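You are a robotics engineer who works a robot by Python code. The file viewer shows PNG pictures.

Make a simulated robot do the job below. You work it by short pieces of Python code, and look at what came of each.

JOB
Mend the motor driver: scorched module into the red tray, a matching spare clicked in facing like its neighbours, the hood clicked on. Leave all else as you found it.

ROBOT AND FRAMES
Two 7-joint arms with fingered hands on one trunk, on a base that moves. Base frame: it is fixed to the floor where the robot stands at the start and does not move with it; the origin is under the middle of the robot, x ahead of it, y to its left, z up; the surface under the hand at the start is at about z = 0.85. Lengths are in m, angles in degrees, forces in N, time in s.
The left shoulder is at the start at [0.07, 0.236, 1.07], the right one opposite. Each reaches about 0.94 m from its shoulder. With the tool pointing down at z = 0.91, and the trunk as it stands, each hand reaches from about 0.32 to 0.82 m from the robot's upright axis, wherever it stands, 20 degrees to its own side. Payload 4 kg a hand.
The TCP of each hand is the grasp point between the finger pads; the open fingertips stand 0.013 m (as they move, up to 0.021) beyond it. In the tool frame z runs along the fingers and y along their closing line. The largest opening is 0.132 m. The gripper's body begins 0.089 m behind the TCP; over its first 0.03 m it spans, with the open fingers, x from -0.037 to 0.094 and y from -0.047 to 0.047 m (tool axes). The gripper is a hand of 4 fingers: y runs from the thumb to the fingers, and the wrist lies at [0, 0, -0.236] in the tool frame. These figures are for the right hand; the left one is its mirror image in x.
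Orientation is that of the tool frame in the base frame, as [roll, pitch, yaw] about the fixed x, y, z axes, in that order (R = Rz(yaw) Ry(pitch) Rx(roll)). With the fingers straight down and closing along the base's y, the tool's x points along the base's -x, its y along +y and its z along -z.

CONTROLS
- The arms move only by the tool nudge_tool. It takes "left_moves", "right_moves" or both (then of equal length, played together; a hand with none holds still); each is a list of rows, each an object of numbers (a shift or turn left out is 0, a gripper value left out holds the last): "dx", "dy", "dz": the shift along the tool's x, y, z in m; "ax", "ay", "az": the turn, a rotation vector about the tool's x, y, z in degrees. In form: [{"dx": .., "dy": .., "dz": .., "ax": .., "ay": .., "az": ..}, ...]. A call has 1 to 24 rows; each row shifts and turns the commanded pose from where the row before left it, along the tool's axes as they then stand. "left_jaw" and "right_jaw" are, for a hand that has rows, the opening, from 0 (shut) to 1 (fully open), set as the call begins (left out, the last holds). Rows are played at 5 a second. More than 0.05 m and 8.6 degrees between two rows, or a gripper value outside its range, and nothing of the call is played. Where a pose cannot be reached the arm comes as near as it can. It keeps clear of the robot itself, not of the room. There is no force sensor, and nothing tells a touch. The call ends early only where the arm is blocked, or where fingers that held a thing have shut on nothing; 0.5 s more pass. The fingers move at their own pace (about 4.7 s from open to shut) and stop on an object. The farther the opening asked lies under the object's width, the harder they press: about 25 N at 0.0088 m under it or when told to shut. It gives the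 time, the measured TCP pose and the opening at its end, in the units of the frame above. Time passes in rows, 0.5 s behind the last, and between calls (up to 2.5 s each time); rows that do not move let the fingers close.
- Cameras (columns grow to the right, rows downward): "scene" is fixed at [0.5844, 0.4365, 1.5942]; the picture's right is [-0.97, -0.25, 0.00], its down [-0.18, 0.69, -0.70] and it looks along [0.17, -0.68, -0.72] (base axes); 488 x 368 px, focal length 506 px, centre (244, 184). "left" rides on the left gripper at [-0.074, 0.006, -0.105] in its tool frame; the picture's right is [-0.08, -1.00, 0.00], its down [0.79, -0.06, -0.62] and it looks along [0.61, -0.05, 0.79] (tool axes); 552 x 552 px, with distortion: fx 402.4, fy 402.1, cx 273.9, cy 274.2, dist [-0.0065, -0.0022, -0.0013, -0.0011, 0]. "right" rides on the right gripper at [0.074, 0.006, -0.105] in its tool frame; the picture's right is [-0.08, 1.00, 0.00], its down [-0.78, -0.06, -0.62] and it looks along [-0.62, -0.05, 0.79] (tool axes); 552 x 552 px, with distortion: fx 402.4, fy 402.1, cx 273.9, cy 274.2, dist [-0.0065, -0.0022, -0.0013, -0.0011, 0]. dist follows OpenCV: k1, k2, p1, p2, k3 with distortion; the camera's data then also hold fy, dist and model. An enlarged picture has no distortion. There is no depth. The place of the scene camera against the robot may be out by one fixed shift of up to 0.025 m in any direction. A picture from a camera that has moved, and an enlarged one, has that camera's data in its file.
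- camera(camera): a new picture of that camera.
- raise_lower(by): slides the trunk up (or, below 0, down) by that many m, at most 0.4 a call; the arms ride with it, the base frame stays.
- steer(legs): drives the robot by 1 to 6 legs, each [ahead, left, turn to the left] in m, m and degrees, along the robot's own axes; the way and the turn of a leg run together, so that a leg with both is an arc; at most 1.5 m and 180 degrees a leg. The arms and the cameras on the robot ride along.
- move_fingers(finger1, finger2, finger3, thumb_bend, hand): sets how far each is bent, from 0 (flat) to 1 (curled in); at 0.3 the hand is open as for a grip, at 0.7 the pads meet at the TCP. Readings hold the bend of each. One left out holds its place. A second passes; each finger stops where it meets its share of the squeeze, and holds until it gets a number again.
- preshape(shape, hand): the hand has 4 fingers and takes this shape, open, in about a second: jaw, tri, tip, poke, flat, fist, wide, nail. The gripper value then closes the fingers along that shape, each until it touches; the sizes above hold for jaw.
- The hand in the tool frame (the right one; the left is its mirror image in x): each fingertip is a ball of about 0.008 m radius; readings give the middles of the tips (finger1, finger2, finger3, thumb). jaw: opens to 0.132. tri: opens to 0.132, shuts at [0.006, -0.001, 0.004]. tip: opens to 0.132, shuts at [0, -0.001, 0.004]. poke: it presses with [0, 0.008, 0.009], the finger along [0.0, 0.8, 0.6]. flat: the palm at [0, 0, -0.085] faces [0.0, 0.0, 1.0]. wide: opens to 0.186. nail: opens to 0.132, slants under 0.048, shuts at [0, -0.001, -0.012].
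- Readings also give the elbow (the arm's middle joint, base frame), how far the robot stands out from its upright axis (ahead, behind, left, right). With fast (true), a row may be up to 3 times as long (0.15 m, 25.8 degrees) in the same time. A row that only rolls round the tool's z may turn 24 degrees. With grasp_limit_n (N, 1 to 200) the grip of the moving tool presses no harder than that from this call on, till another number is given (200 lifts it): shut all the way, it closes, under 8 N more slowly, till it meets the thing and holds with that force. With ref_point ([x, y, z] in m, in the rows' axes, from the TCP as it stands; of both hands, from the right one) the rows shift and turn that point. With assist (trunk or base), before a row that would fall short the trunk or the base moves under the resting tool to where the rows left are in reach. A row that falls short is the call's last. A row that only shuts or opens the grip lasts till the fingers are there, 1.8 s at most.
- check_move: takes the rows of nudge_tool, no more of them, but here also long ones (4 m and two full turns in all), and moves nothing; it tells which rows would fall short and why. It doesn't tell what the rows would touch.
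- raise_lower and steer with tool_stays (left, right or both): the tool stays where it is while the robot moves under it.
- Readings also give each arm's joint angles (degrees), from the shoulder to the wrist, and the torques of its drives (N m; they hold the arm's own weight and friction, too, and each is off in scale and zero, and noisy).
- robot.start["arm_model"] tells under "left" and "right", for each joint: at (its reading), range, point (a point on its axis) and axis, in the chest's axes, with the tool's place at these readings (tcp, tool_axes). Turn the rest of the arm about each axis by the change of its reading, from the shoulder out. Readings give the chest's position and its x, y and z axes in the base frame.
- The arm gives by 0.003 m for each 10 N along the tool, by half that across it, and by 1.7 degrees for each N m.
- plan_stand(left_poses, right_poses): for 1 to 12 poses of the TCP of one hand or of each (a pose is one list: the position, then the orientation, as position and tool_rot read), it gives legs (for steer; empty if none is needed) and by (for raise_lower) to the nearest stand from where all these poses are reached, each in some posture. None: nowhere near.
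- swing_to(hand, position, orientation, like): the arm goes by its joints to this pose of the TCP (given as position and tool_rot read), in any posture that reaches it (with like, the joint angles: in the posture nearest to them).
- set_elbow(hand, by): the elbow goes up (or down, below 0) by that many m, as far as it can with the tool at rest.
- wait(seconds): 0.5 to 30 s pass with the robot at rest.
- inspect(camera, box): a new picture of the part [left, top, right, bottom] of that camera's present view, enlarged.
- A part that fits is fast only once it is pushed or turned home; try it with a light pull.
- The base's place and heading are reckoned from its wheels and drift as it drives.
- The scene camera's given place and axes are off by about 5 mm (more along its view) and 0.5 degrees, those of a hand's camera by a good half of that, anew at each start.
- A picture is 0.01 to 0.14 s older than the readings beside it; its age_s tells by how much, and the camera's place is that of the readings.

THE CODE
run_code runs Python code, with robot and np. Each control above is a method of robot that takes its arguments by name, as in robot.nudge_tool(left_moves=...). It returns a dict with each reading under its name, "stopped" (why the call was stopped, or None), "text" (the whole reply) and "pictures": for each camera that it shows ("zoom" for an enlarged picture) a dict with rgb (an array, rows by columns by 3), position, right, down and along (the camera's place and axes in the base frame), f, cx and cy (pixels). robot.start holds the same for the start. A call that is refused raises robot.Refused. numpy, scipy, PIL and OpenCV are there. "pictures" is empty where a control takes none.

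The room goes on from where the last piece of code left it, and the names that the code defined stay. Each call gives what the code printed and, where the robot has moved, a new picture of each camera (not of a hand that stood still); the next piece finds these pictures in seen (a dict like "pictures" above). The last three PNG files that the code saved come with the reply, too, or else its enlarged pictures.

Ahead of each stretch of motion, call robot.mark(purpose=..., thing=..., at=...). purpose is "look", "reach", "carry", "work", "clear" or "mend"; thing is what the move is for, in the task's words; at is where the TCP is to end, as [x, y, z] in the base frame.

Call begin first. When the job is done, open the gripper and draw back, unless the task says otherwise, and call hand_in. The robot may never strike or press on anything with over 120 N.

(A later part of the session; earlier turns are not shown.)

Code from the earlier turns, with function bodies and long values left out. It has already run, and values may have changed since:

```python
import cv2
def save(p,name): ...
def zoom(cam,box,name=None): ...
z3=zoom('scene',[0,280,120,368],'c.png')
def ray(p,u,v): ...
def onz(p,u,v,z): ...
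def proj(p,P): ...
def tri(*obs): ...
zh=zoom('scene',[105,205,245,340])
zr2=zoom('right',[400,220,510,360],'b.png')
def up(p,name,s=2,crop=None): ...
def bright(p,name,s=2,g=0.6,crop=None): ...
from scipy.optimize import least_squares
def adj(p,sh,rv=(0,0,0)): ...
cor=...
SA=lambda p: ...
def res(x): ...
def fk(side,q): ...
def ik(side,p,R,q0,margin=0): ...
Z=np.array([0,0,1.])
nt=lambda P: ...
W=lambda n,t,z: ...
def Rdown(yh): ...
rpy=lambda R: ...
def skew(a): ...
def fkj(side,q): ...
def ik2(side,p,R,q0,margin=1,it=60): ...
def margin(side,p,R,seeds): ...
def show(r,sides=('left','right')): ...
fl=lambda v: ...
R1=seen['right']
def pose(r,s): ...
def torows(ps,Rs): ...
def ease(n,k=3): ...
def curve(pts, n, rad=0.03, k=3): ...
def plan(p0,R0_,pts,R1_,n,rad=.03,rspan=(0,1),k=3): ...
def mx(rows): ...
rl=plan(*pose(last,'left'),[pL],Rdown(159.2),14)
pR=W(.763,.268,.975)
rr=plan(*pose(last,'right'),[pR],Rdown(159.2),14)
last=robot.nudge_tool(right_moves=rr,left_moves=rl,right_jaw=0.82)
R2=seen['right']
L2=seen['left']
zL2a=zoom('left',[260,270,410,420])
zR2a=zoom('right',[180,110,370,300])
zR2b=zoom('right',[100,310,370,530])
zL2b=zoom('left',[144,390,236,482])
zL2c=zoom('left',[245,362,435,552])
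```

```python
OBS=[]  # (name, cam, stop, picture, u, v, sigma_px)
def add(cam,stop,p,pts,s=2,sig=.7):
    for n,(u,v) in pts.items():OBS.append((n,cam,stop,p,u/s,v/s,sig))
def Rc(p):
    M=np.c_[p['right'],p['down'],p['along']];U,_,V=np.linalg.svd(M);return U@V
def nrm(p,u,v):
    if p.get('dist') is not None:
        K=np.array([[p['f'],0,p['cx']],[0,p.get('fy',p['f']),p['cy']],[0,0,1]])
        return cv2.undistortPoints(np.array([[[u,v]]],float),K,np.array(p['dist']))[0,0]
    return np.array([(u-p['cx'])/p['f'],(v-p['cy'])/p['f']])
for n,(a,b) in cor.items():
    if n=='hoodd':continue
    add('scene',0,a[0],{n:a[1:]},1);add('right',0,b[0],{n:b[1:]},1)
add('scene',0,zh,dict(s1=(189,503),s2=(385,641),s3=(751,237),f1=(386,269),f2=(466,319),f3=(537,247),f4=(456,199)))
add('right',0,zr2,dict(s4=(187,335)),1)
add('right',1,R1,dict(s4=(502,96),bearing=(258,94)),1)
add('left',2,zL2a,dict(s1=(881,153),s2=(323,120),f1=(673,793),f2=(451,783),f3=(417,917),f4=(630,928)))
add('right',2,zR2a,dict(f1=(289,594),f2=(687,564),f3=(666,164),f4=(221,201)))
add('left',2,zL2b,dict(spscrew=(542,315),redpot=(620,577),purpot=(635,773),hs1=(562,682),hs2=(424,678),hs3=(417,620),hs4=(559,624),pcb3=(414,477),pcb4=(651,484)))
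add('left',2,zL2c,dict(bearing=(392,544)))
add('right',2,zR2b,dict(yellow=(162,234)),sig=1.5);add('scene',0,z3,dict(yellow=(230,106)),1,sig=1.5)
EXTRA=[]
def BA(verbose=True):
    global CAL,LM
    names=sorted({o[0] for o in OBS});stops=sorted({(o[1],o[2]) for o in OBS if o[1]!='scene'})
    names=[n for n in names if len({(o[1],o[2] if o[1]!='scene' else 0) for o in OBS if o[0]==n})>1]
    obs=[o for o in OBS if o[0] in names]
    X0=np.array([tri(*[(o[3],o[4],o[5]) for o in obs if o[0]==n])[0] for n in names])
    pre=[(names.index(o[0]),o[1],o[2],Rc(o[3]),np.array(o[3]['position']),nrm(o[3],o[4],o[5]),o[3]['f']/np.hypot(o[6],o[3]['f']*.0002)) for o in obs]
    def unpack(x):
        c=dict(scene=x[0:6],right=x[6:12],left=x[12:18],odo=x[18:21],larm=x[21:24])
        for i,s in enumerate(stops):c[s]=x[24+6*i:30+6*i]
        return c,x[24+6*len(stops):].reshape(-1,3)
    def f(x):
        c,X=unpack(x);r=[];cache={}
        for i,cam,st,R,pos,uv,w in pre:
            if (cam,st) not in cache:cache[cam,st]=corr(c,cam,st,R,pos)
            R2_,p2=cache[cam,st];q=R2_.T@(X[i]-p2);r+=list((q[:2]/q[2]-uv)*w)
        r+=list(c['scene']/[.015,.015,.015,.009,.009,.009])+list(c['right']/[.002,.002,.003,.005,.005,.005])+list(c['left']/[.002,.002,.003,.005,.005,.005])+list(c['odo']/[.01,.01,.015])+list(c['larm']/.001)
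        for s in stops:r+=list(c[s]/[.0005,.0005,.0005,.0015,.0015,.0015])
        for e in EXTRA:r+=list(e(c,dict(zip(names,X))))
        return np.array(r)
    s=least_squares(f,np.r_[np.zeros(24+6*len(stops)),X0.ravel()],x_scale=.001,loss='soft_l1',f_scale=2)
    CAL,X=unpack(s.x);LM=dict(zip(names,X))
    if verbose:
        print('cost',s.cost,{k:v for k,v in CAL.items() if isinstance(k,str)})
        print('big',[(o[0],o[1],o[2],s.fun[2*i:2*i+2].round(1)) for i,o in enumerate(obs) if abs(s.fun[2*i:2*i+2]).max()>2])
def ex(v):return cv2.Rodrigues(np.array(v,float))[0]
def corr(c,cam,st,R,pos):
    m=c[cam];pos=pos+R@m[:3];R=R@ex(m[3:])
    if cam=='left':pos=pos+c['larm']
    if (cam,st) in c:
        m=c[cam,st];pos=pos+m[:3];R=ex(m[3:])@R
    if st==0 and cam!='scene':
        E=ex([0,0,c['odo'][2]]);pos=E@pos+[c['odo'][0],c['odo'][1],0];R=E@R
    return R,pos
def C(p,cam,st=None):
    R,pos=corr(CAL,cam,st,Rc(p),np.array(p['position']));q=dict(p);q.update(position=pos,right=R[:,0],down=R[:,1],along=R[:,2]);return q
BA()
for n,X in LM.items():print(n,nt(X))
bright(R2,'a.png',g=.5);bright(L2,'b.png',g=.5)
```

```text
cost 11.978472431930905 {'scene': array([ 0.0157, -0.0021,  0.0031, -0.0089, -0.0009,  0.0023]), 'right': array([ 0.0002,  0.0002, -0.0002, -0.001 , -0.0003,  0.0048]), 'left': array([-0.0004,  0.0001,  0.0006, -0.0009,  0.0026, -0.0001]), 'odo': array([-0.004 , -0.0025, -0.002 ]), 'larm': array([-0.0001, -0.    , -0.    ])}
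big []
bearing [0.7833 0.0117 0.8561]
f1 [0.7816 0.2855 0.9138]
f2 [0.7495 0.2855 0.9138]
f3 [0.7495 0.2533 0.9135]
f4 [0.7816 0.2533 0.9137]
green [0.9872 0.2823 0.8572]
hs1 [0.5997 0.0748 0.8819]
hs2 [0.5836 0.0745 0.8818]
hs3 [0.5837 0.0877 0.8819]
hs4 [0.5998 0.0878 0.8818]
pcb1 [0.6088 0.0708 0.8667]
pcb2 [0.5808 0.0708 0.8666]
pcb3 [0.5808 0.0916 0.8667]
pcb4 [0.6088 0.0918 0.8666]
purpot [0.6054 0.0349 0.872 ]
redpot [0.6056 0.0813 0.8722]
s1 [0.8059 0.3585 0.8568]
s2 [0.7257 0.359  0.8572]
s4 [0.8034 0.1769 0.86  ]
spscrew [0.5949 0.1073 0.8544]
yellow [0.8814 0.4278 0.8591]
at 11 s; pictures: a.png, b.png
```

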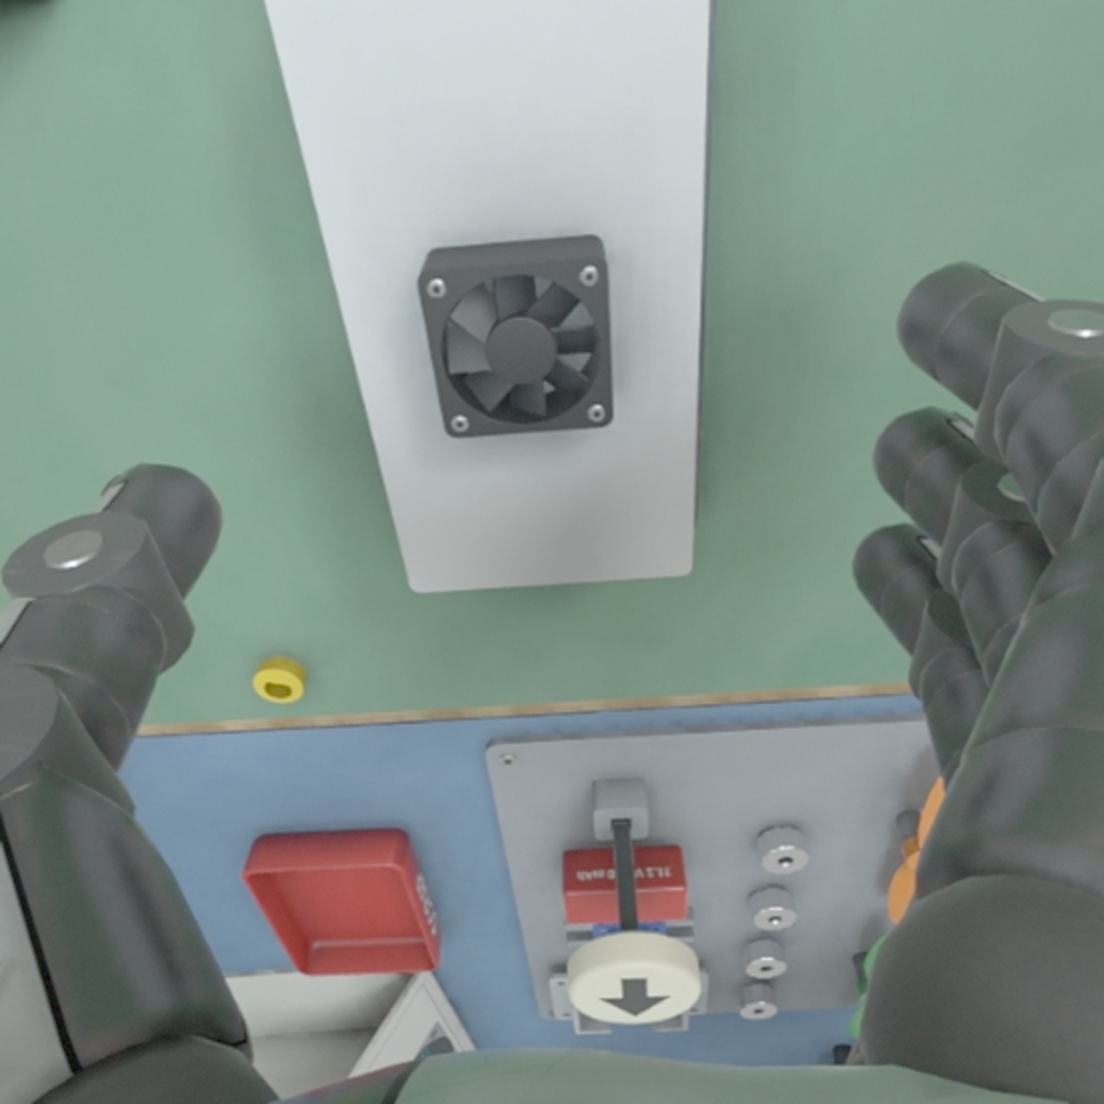

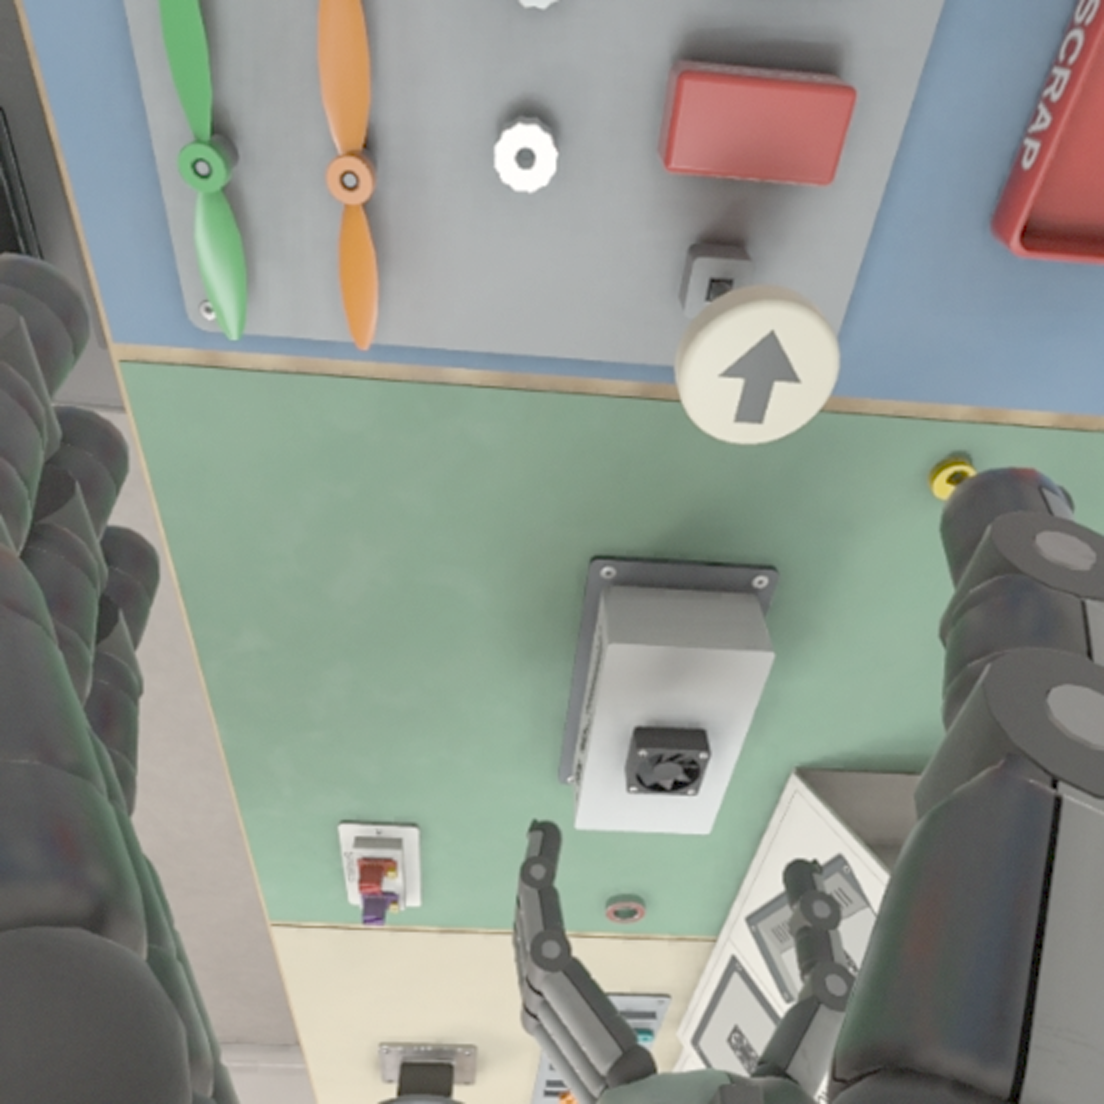

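```python
X,e=tri((C(L2,'left',2),386,165),(C(zR2b,'right',2),444.5,456.5));print('mast tip',nt(X),e)
X,e=tri((C(L2,'left',2),507,125.5),(C(zR2b,'right',2),204,301));print('tray corner',nt(X),e)
print('tray',[nt(onz(C(zR2b,'right',2),u/2,v/2,X[2])) for u,v in[(85,613),(413,597),(492,820),(205,829)]])
print('mast centre',nt(onz(C(L2,'left',2),378.5,186,0.94)))
print('board2',nt(onz(C(zR2b,'right',2),282,490,.85)),nt(onz(C(zR2b,'right',2),30,412,.85)))
def go(side,pts,R,n,jaw=None,rad=.03,rspan=(0,1),k=3,frm=None,**kw):
    global last
    p0,R0_=frm if frm is not None else pose(last,side)
    rows=plan(p0,R0_,pts,R0_ if R is None else R,n,rad,rspan,k)
    a={side+'_moves':rows}
    if jaw is not None:a[side+'_jaw']=jaw
    last=robot.nudge_tool(**a,**kw);show(last,(side,));return last
def grip(side,jaw,n=1,**kw):
    global last
    last=robot.nudge_tool(**{side+'_moves':[{'dz':0.0}]*n,side+'_jaw':jaw},**kw);show(last,(side,));return last
pH=W(.765,.2694,.884)
robot.mark(purpose='reach',thing='hood',at=fl(pH))
go('right',[pH],Rdown(159.2),6,jaw=.76)
hood_open=last
grip('right',0.0)
hood_grip=last
```

```text
mast tip [0.7472 0.5309 0.9476] [0.0004, 0.0004]
tray corner [0.8528 0.5391 0.8746] [0.0011, 0.0011]
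tray [array([0.9275, 0.5368, 0.8746]), array([0.85  , 0.5362, 0.8746]), array([0.8501, 0.6478, 0.8746]), array([0.9295, 0.6468, 0.8746])]
mast centre [0.7489 0.5137 0.94  ]
board2 [0.8565 0.8245 0.85  ] [0.9939 0.6942 0.85  ]
t 12.8 stopped None base [0.2741, 0.2143, -23.0] chest [0.2817, 0.2145, 1.3191]
right ntz [0.7658 0.269  0.883 ] rot [-179.8, -0.2, -110.8] open 0.0989 q [95.8, -0.7, -127.0, 70.1, -56.3, 17.0, -18.1] 
   tq [24.16, 0.72, 8.5, -2.66, -0.2, -0.03, -0.09] bend [0.4, 0.4, 0.4, 0.4] tips [[0.0228, 0.0582, 0.0045], [-0.0002, 0.0582, 0.0057], [-0.0234, 0.0581, 0.0056], [-0.0001, -0.0602, 0.0037]]
t 14.5 stopped None base [0.2741, 0.2143, -23.0] chest [0.2813, 0.2147, 1.3191]
right ntz [0.7653 0.269  0.8833] rot [-179.8, -0.2, -110.8] open 0.0751 q [95.8, -0.6, -127.0, 70.1, -56.3, 17.0, -18.1] 
   tq [24.85, 0.54, 7.11, -3.63, 0.06, -0.56, -0.08] bend [0.47, 0.48, 0.48, 0.47] tips [[0.0223, 0.0453, 0.0046], [0.0, 0.0453, 0.0057], [-0.0227, 0.0452, 0.0057], [0.0001, -0.0492, 0.0026]]
at 14 s; pictures: scene, right
```

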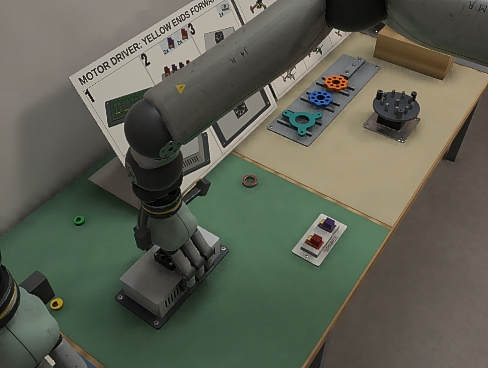

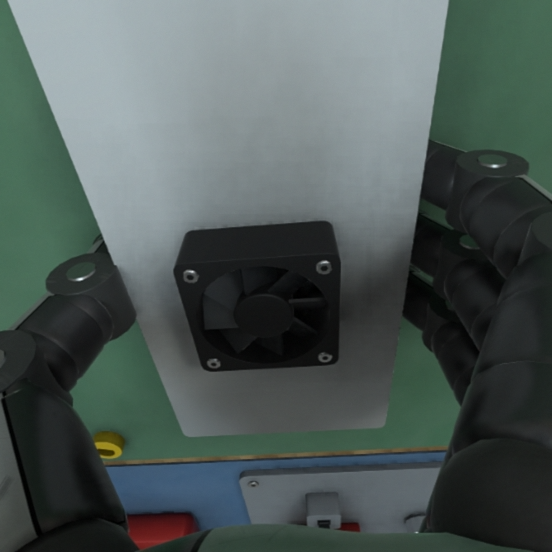

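```python
R3=seen['right']
FANBOX=[160,205,360,405]
zR3=zoom('right',FANBOX);bright(zR3,'a.png')
zL3=zoom('left',[260,270,410,420]);bright(zL3,'b.png')
p0,R0_=pose(last,'right')
robot.mark(purpose='work',thing='hood',at=fl(p0+[0,0,.06]))
rows=[dict(zip(('dx','dy','dz'),map(float,R0_.T@Z*d))) for d in(.002,.003,.003,.004,.005,.008,.012,.014,.009)]
last=robot.nudge_tool(right_moves=rows);show(last,('right',))
zL4=zoom('left',[250,270,430,450]);bright(zL4,'c.png')
```

```text
t 16.7 stopped None base [0.2741, 0.2143, -23.0] chest [0.2816, 0.2145, 1.3191]
right ntz [0.7657 0.2694 0.9426] rot [179.8, 0.1, -110.9] open 0.0748 q [101.9, 1.7, -123.5, 74.6, -60.3, 19.9, -17.5] 
   tq [23.95, -0.49, 7.87, -3.55, -0.28, 0.0, -0.08] bend [0.48, 0.48, 0.48, 0.47] tips [[0.0223, 0.0453, 0.0046], [0.0, 0.0453, 0.0057], [-0.0227, 0.0452, 0.0057], [0.0001, -0.0492, 0.0026]]
at 17 s; pictures: scene, right, a.png, b.png, c.png
```

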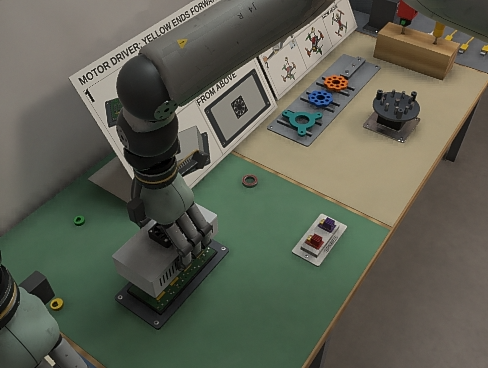

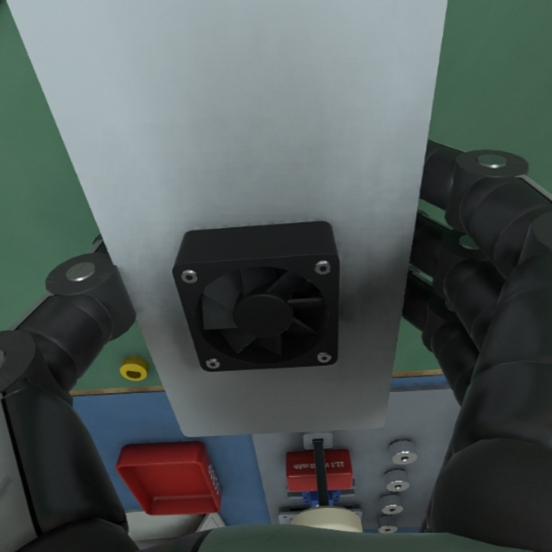

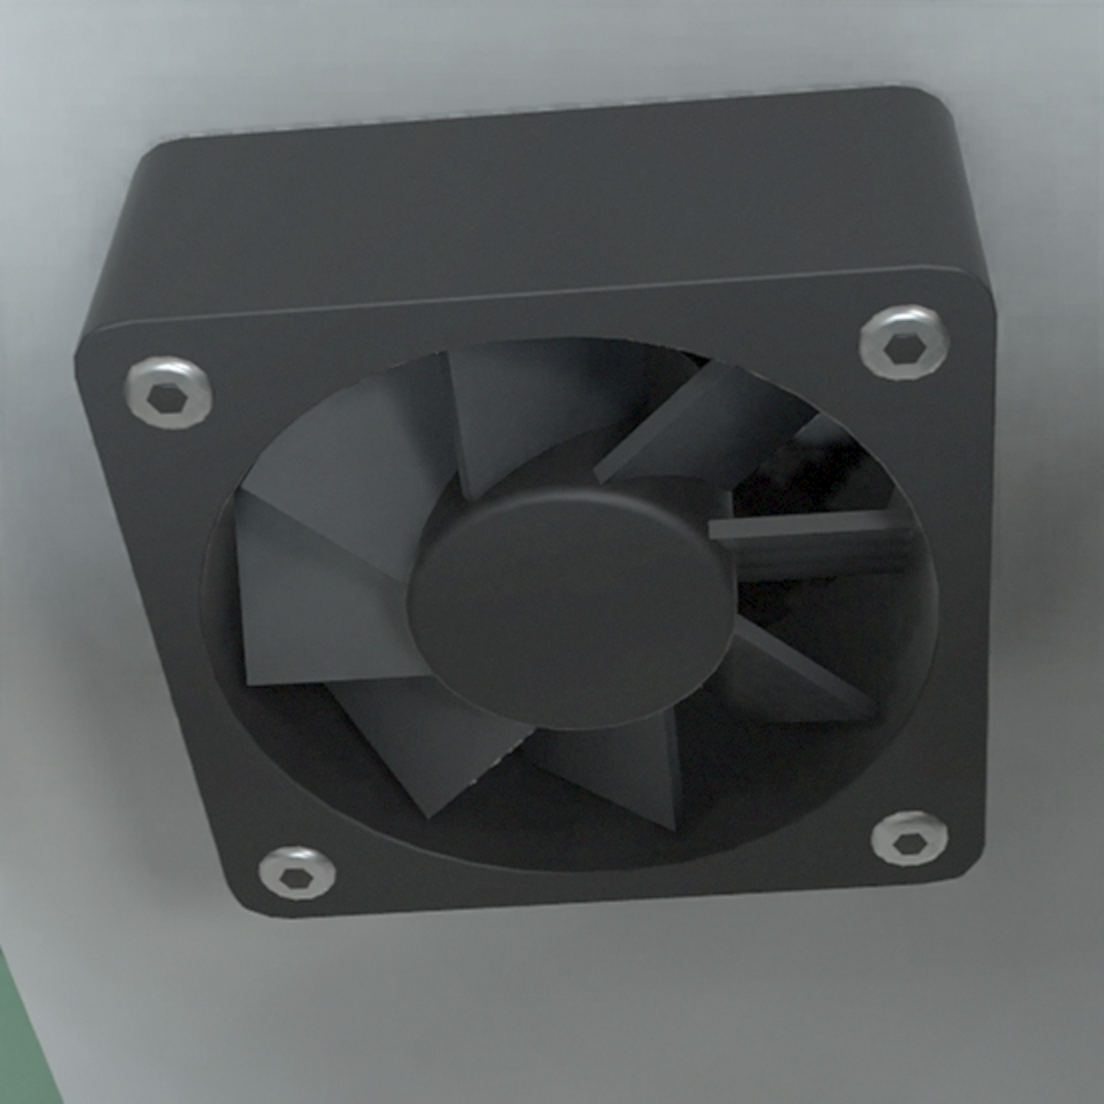

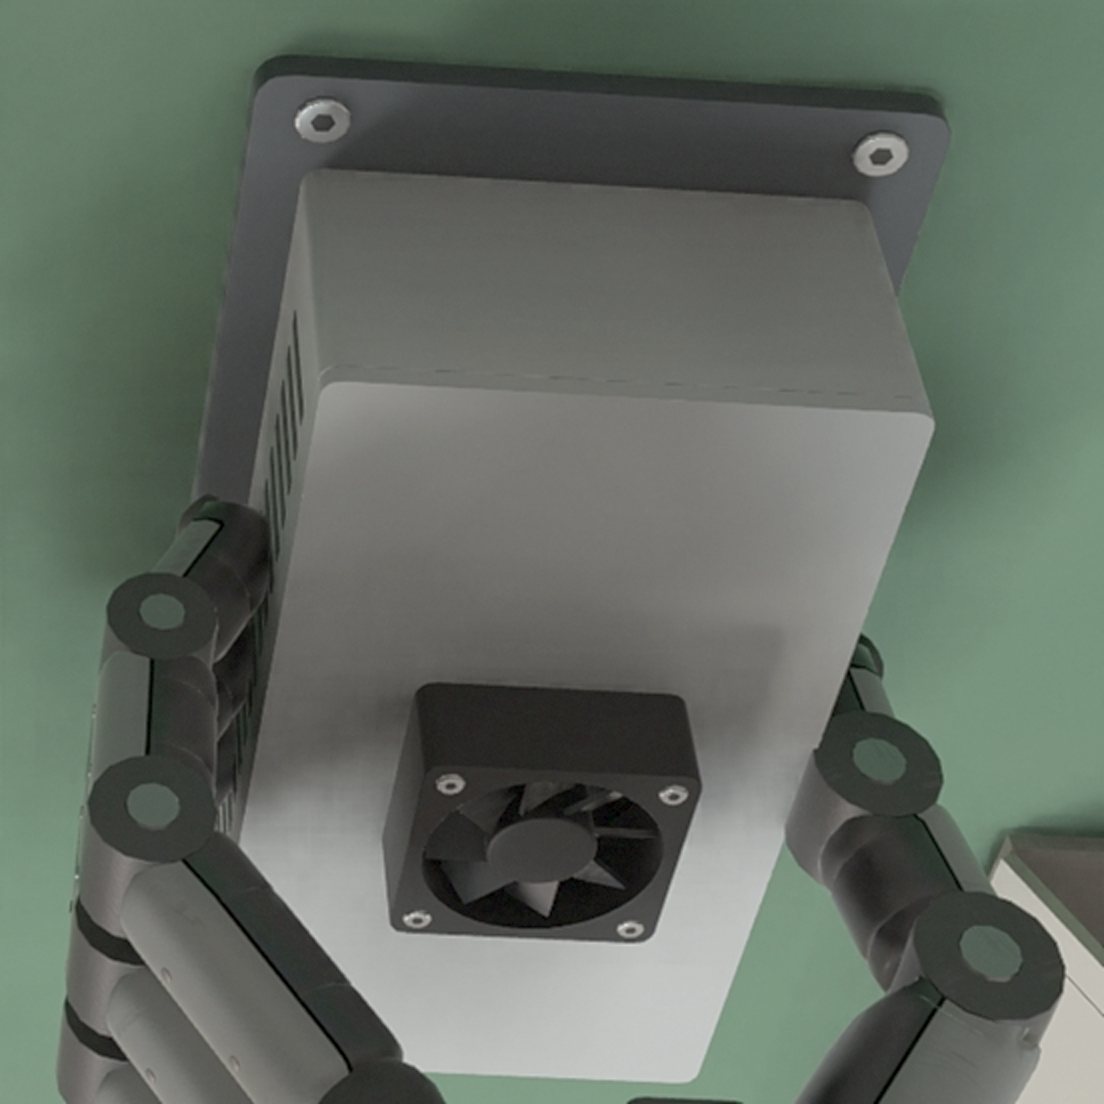

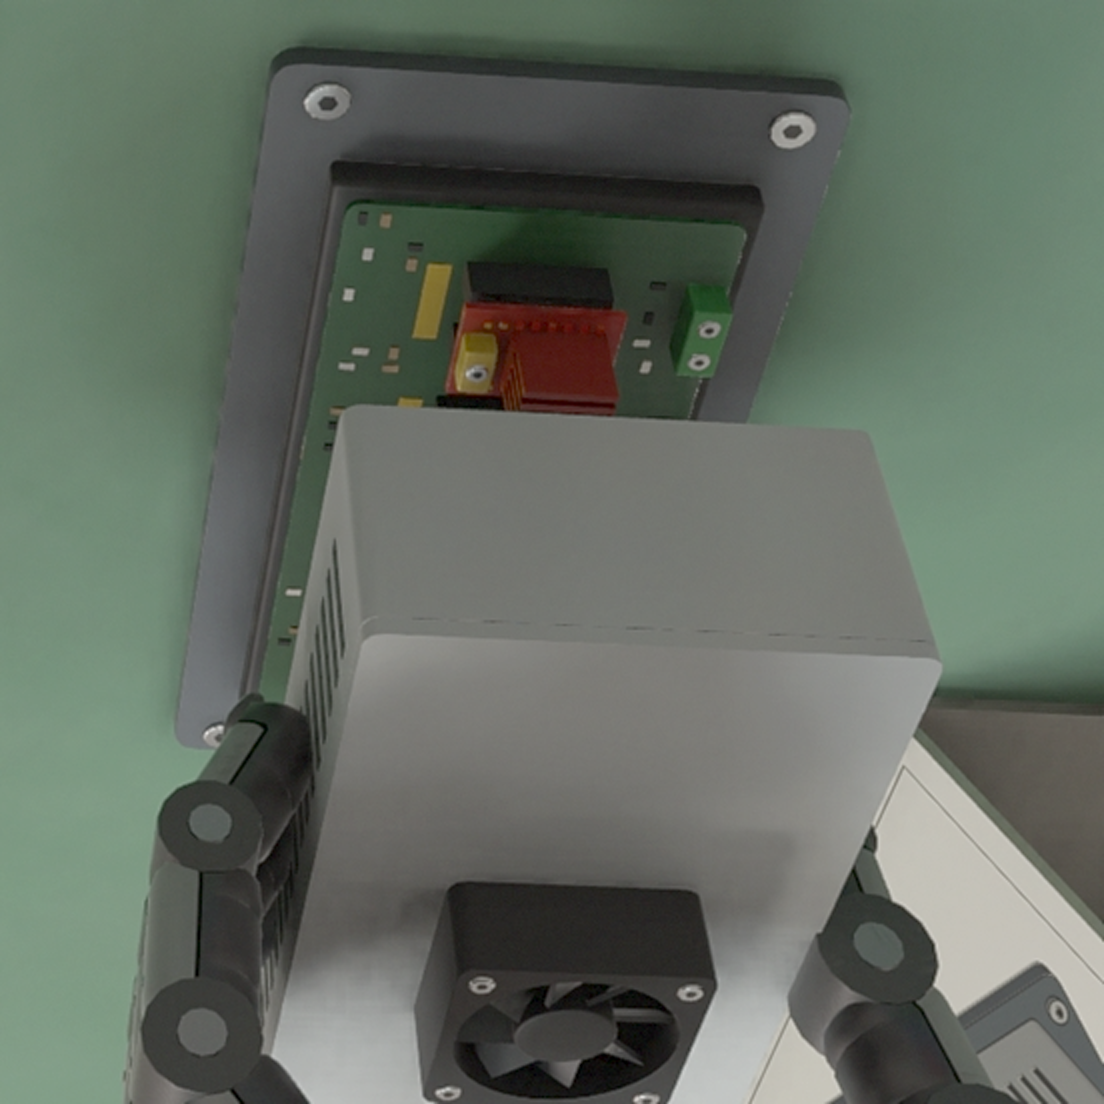

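```python
zR4=zoom('right',FANBOX);hood_up=last
pD=W(.575,.28,.8778)
robot.mark(purpose='carry',thing='hood',at=fl(pD))
go('right',[W(.575,.28,.945),pD],Rdown(159.2),13,rad=.06,k=4)
zL5=zoom('left',[275,275,395,395]);bright(zL5,'a.png')
zS5=zoom('scene',[110,225,235,335]);bright(zS5,'b.png')
zL5b=zoom('left',[90,270,240,420]);bright(zL5b,'c.png')
```

```text
t 19.7 stopped None base [0.2741, 0.2143, -23.0] chest [0.2822, 0.2149, 1.3176]
right ntz [0.5744 0.2781 0.8781] rot [-180.0, 0.2, -110.8] open 0.0747 q [96.7, 6.2, -121.6, 110.3, -58.7, -4.2, 8.9] 
   tq [18.54, -1.04, 7.78, -0.13, -0.07, 0.0, 0.02] bend [0.48, 0.48, 0.48, 0.47] tips [[0.0223, 0.0453, 0.0046], [0.0, 0.0453, 0.0057], [-0.0227, 0.0452, 0.0057], [0.0001, -0.0492, 0.0026]]
at 20 s; pictures: scene, right, a.png, b.png, c.png
```

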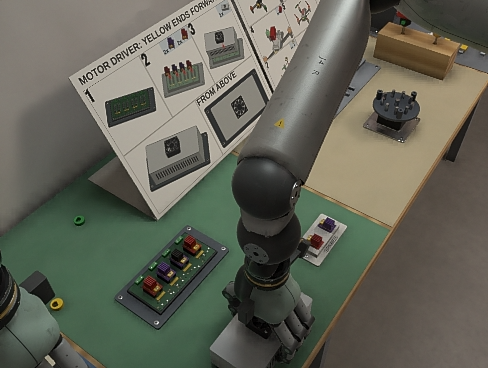

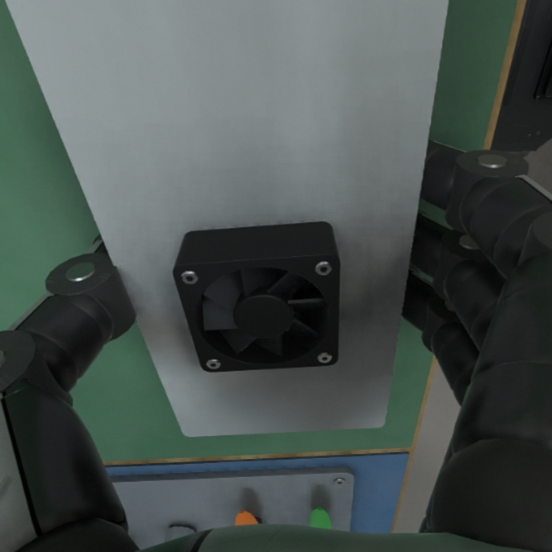

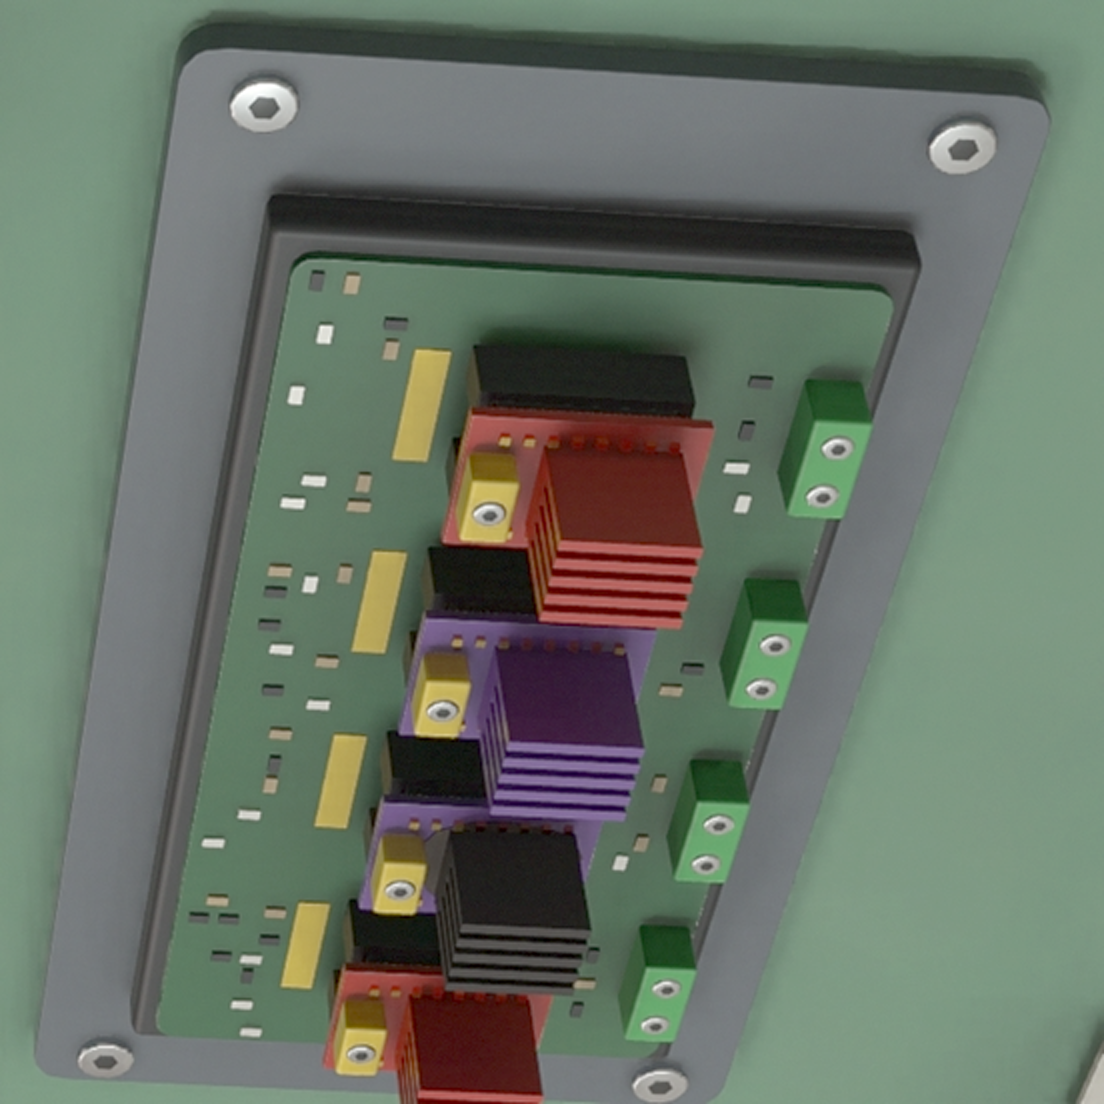

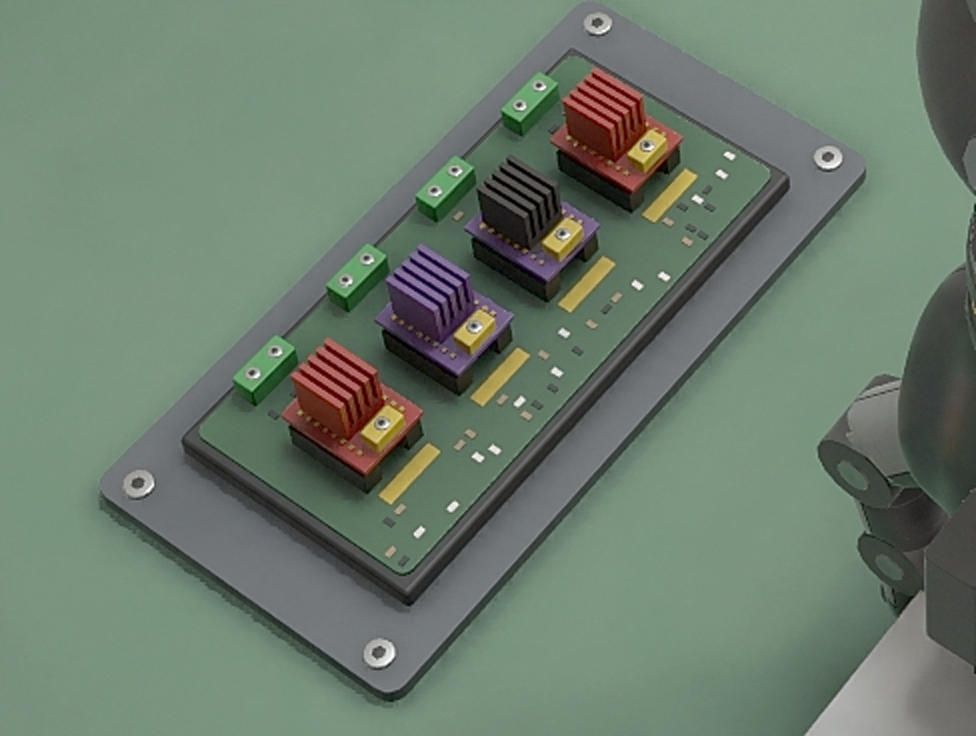

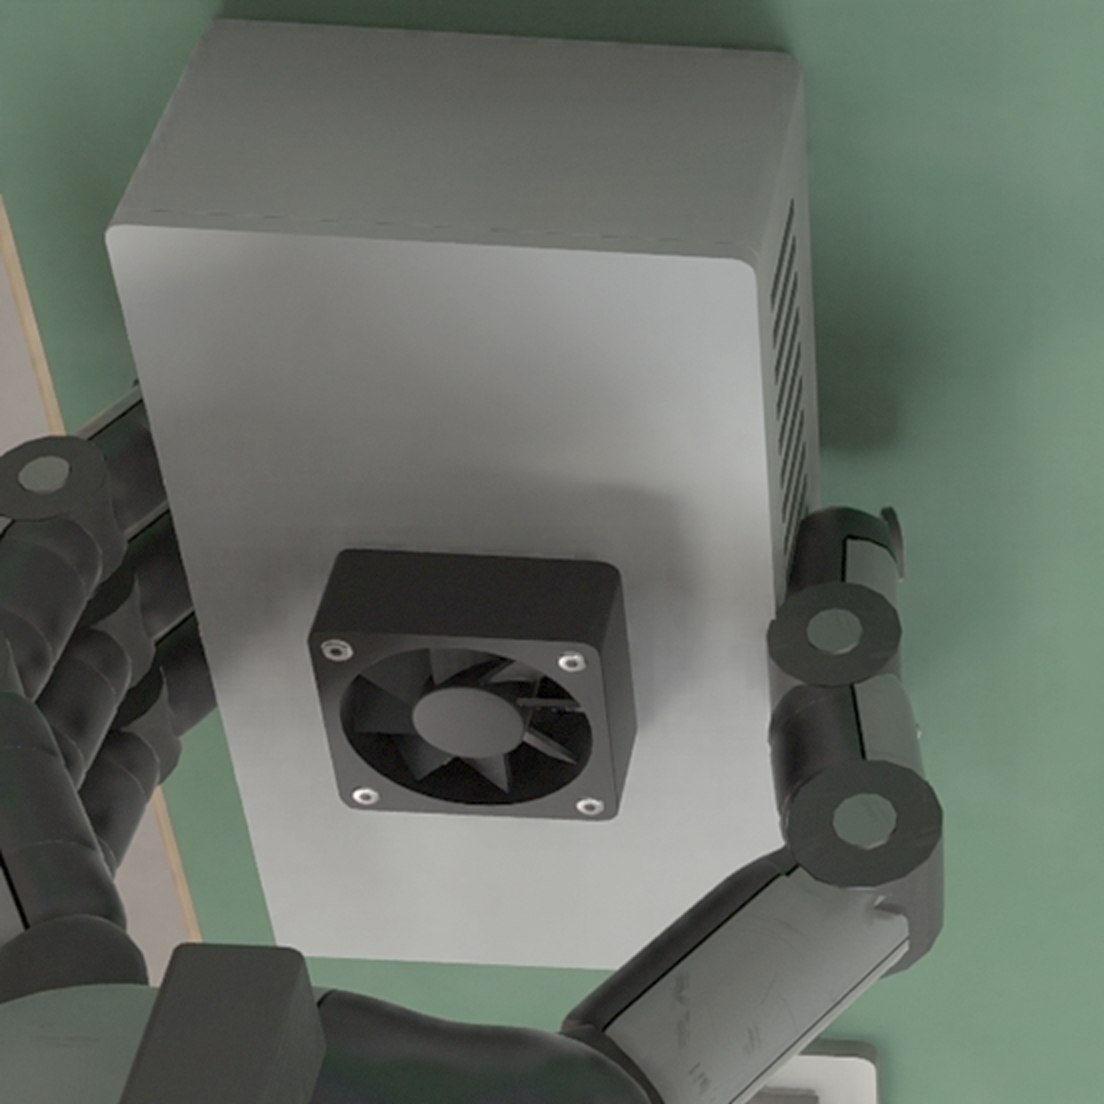

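```python
hood_down=last
add('right',3,zR3,dict(f1=(296,878),f2=(910,844),f3=(905,349),f4=(166,398)))
add('left',5,zL5,dict(s1=(963,150),s2=(264,107),s3=(104,1061),s4=(660,1086),pot1=(489,514),pot2=(442,712),pot3=(400,891),pot4=(360,1055),
 t1=(838,449),t2=(822,497),t3=(775,646),t4=(761,690),t5=(718,825),t6=(706,865),t7=(667,989),t8=(655,1026),
 m3a=(451,923),m3b=(590,929),m3c=(578,994),m3d=(441,988),m2a=(497,741),m2b=(643,747),m2c=(628,821),m2d=(486,815),m1a=(548,541),m1b=(702,547),m1c=(685,629),m1d=(535,622)))
add('scene',5,zS5,dict(s1=(138,483),s2=(379,653),s3=(827,157),s4=(597,23),pot1=(382,423),pot2=(474,327),pot3=(562,235),pot4=(647,146),
 t1=(253,373),t2=(275,351),t3=(346,280),t4=(367,259),t5=(435,191),t6=(455,171),t7=(520,105),t8=(539,86),
 m3a=(524,218),m3b=(476,190),m3c=(512,154),m3d=(560,182),m2a=(433,311),m2b=(385,282),m2c=(423,245),m2d=(471,273),m1a=(337,408),m1b=(290,377),m1c=(329,339),m1d=(378,369)))
BA()
for n,X in LM.items():print(n,nt(X))
```

```text
cost 36.01776639614541 {'scene': array([ 0.0184, -0.001 ,  0.0012, -0.0076, -0.0037,  0.0028]), 'right': array([ 0.0009,  0.0007,  0.0001,  0.001 , -0.0026,  0.0061]), 'left': array([-0.0004, -0.0004,  0.0004, -0.0005,  0.0008, -0.0023]), 'odo': array([-0.0052, -0.0051,  0.0016]), 'larm': array([-0.0001,  0.0001, -0.0001])}
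big [('m3a', 'scene', 5, array([1. , 2.1])), ('m2a', 'scene', 5, array([1. , 2.4])), ('m2c', 'scene', 5, array([-1. , -2.1])), ('m1a', 'scene', 5, array([1. , 2.9])), ('m1c', 'scene', 5, array([-0.9, -2. ]))]
bearing [0.7834 0.0118 0.8554]
f1 [0.7817 0.2855 0.9129]
f2 [0.7495 0.2854 0.9129]
f3 [0.7495 0.2532 0.9127]
f4 [0.7818 0.2531 0.9128]
green [0.9877 0.2828 0.8558]
hs1 [0.5994 0.0745 0.8815]
hs2 [0.5833 0.0742 0.8814]
hs3 [0.5834 0.0874 0.8814]
hs4 [0.5995 0.0875 0.8814]
m1a [0.7588 0.3294 0.8927]
m1b [0.7765 0.3279 0.8908]
m1c [0.7775 0.3136 0.8899]
m1d [0.7602 0.3141 0.8906]
m2a [0.7589 0.2947 0.8918]
m2b [0.7763 0.2939 0.8907]
m2c [0.7774 0.2791 0.8895]
m2d [0.7602 0.2796 0.8903]
m3a [0.759  0.2601 0.8912]
m3b [0.7763 0.2594 0.8905]
m3c [0.7776 0.2444 0.8888]
m3d [0.7602 0.2451 0.8896]
pcb1 [0.6085 0.0705 0.8662]
pcb2 [0.5805 0.0705 0.8661]
pcb3 [0.5805 0.0913 0.8662]
pcb4 [0.6085 0.0915 0.8661]
pot1 [0.7548 0.3207 0.8805]
pot2 [0.7546 0.2869 0.8808]
pot3 [0.7545 0.2528 0.8808]
pot4 [0.7544 0.2184 0.8806]
purpot [0.6051 0.0346 0.8716]
redpot [0.6053 0.081  0.8718]
s1 [0.8059 0.3589 0.8561]
s2 [0.7255 0.3592 0.8563]
s3 [0.7249 0.1803 0.8561]
s4 [0.8056 0.1796 0.8554]
spscrew [0.5945 0.1071 0.8538]
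t1 [0.7964 0.3245 0.8705]
t2 [0.7962 0.3166 0.8707]
t3 [0.7962 0.2903 0.8706]
t4 [0.7961 0.2825 0.8708]
t5 [0.7961 0.2561 0.8704]
t6 [0.7961 0.2482 0.8706]
t7 [0.7962 0.2217 0.8702]
t8 [0.796  0.214  0.8706]
yellow [0.8825 0.4282 0.8575]
at 20 s; pictures: none, as the robot has not moved
```

```python
OBS[:]=[o for o in OBS if not o[0].startswith('m')]
BA();print([nt(LM['pot%d'%i]) for i in(1,2,3,4)],nt(LM['purpot']))
pR=W(.60,.05,.985);pL=W(.768,.2526,.925)
robot.mark(purpose='clear',thing='hood',at=fl(pR))
grip('right',0.8)
robot.mark(purpose='reach',thing='scorched module',at=fl(pL))
last=robot.preshape(shape='tip',hand='left');show(last,('left',))
rr=plan(*pose(last,'right'),[W(.5744,.278,.985),pR],Rdown(120),14,rad=.05,rspan=(.25,1))
rl=plan(*pose(last,'left'),[W(.768,.28,1.02),pL],Rdown(159.2),14,rad=.06,k=5)
print(mx(rr),mx(rl));c=robot.check_move(right_moves=rr,left_moves=rl);print(c['text'])
if 'every row' in c['text']:
    last=robot.nudge_tool(right_moves=rr,left_moves=rl,left_jaw=0.2);show(last)
```

```text
cost 17.541323283904383 {'scene': array([ 0.017 , -0.0029,  0.0017, -0.0099, -0.0021,  0.0024]), 'right': array([ 0.0009,  0.0007,  0.0001,  0.0012, -0.0027,  0.0058]), 'left': array([-0.0006, -0.0005,  0.0002, -0.0004,  0.0012, -0.0016]), 'odo': array([-0.0051, -0.0049,  0.0015]), 'larm': array([-0.0001,  0.0001, -0.0001])}
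big []
[array([0.7548, 0.3207, 0.8804]), array([0.7545, 0.2868, 0.8807]), array([0.7544, 0.2528, 0.8807]), array([0.7542, 0.2184, 0.8806])] [0.605  0.0346 0.8715]
t 21.4 stopped None base [0.2741, 0.2143, -23.0] chest [0.2826, 0.2148, 1.3175]
right ntz [0.5742 0.2782 0.8773] rot [179.9, 0.1, -110.8] open 0.104 q [96.6, 6.1, -121.6, 110.1, -58.7, -4.1, 8.9] 
   tq [19.51, -0.13, 9.26, -0.02, -0.19, -0.06, -0.12] bend [0.38, 0.38, 0.38, 0.39] tips [[0.0227, 0.0613, 0.0045], [0.0003, 0.0609, 0.0048], [-0.0234, 0.0613, 0.0039], [0.0004, -0.0622, 0.0032]]
t 22.3 stopped None base [0.2741, 0.2143, -23.0] chest [0.2825, 0.2148, 1.3175]
left ntz [0.6799 0.5491 1.0714] rot [-180.0, -0.1, -110.8] open 0.1319 q [123.0, 48.0, -121.2, 114.4, -75.8, 16.8, -25.2] 
   tq [18.11, -6.27, 6.27, -1.64, 0.02, 0.23, -0.2] bend [0.01, 0.3, 0.01, 0.25] tips [[-0.0229, 0.103, -0.012], [-0.0002, 0.0738, 0.0053], [0.0227, 0.1028, -0.012], [0.0002, -0.0761, 0.0047]]
(np.float64(0.0265), np.float64(4.36)) (np.float64(0.0376), np.float64(0.01))
every row is in reach
left fingertips at the last pose, as now bent (base frame): [[0.719, 0.023, 0.936], [0.738, -0.009, 0.919], [0.703, -0.02, 0.936], [0.878, -0.062, 0.921]]
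right fingertips at the last pose, as now bent (base frame): [[0.529, -0.124, 0.981], [0.549, -0.112, 0.981], [0.569, -0.101, 0.981], [0.61, -0.219, 0.983]]
t 26.3 stopped None base [0.2741, 0.2143, -23.0] chest [0.2817, 0.2122, 1.3161]
left ntz [0.7662 0.2533 0.9232] rot [-180.0, 0.0, -110.8] open 0.0276 q [96.8, -3.2, -119.6, 66.5, -64.5, 17.5, -15.9] 
   tq [25.14, -1.06, 5.22, -1.79, 0.0, 0.26, -0.19] bend [0.04, 0.62, 0.04, 0.62] tips [[-0.023, 0.099, -0.0084], [0.0002, 0.0213, 0.0052], [0.0237, 0.0988, -0.0094], [-0.0002, -0.0226, 0.0026]]
right ntz [0.599  0.0514 0.9865] rot [-179.9, 0.2, -149.8] open 0.104 q [113.0, 47.4, -122.4, 126.3, -68.9, 3.3, 22.0] 
   tq [16.69, -3.91, 9.13, -1.4, -0.09, -0.09, -0.1] bend [0.38, 0.38, 0.38, 0.39] tips [[0.0227, 0.0613, 0.0045], [0.0003, 0.0609, 0.0048], [-0.0234, 0.0613, 0.0039], [0.0004, -0.0622, 0.0032]]
at 26 s; pictures: scene, right, left
```

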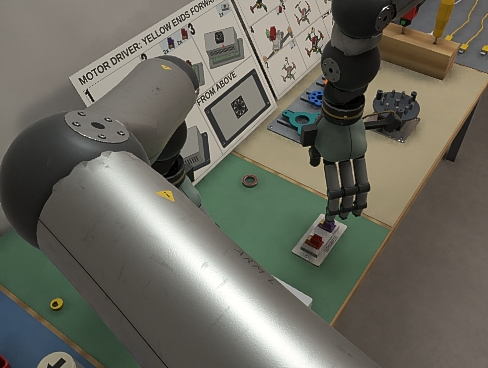

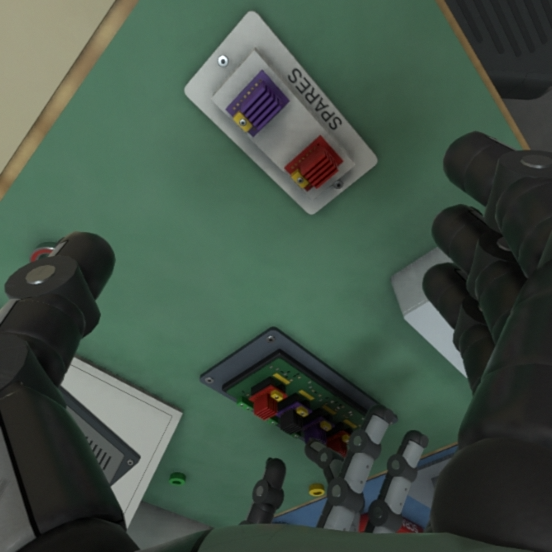

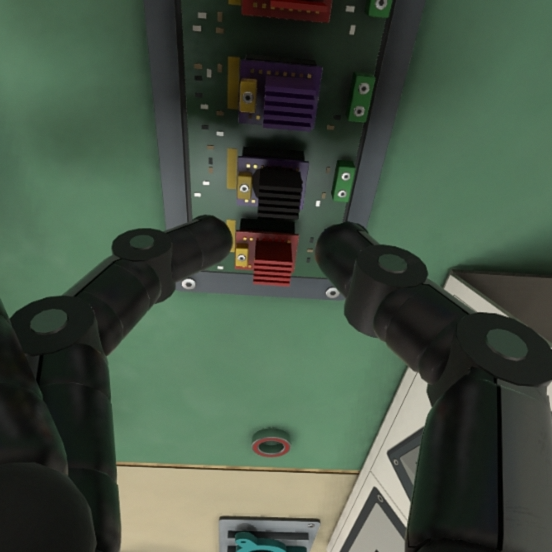

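```python
st6=last;R6=seen['right'];L6=seen['left']
zL6=zoom('left',[170,80,390,300]);bright(zL6,'a.png',g=.45)
zR6a=zoom('right',[195,320,405,530]);bright(zR6a,'b.png',g=.5)
zR6b=zoom('right',[205,45,360,200]);bright(zR6b,'c.png')
```

```text
at 26 s; pictures: a.png, b.png, c.png
```

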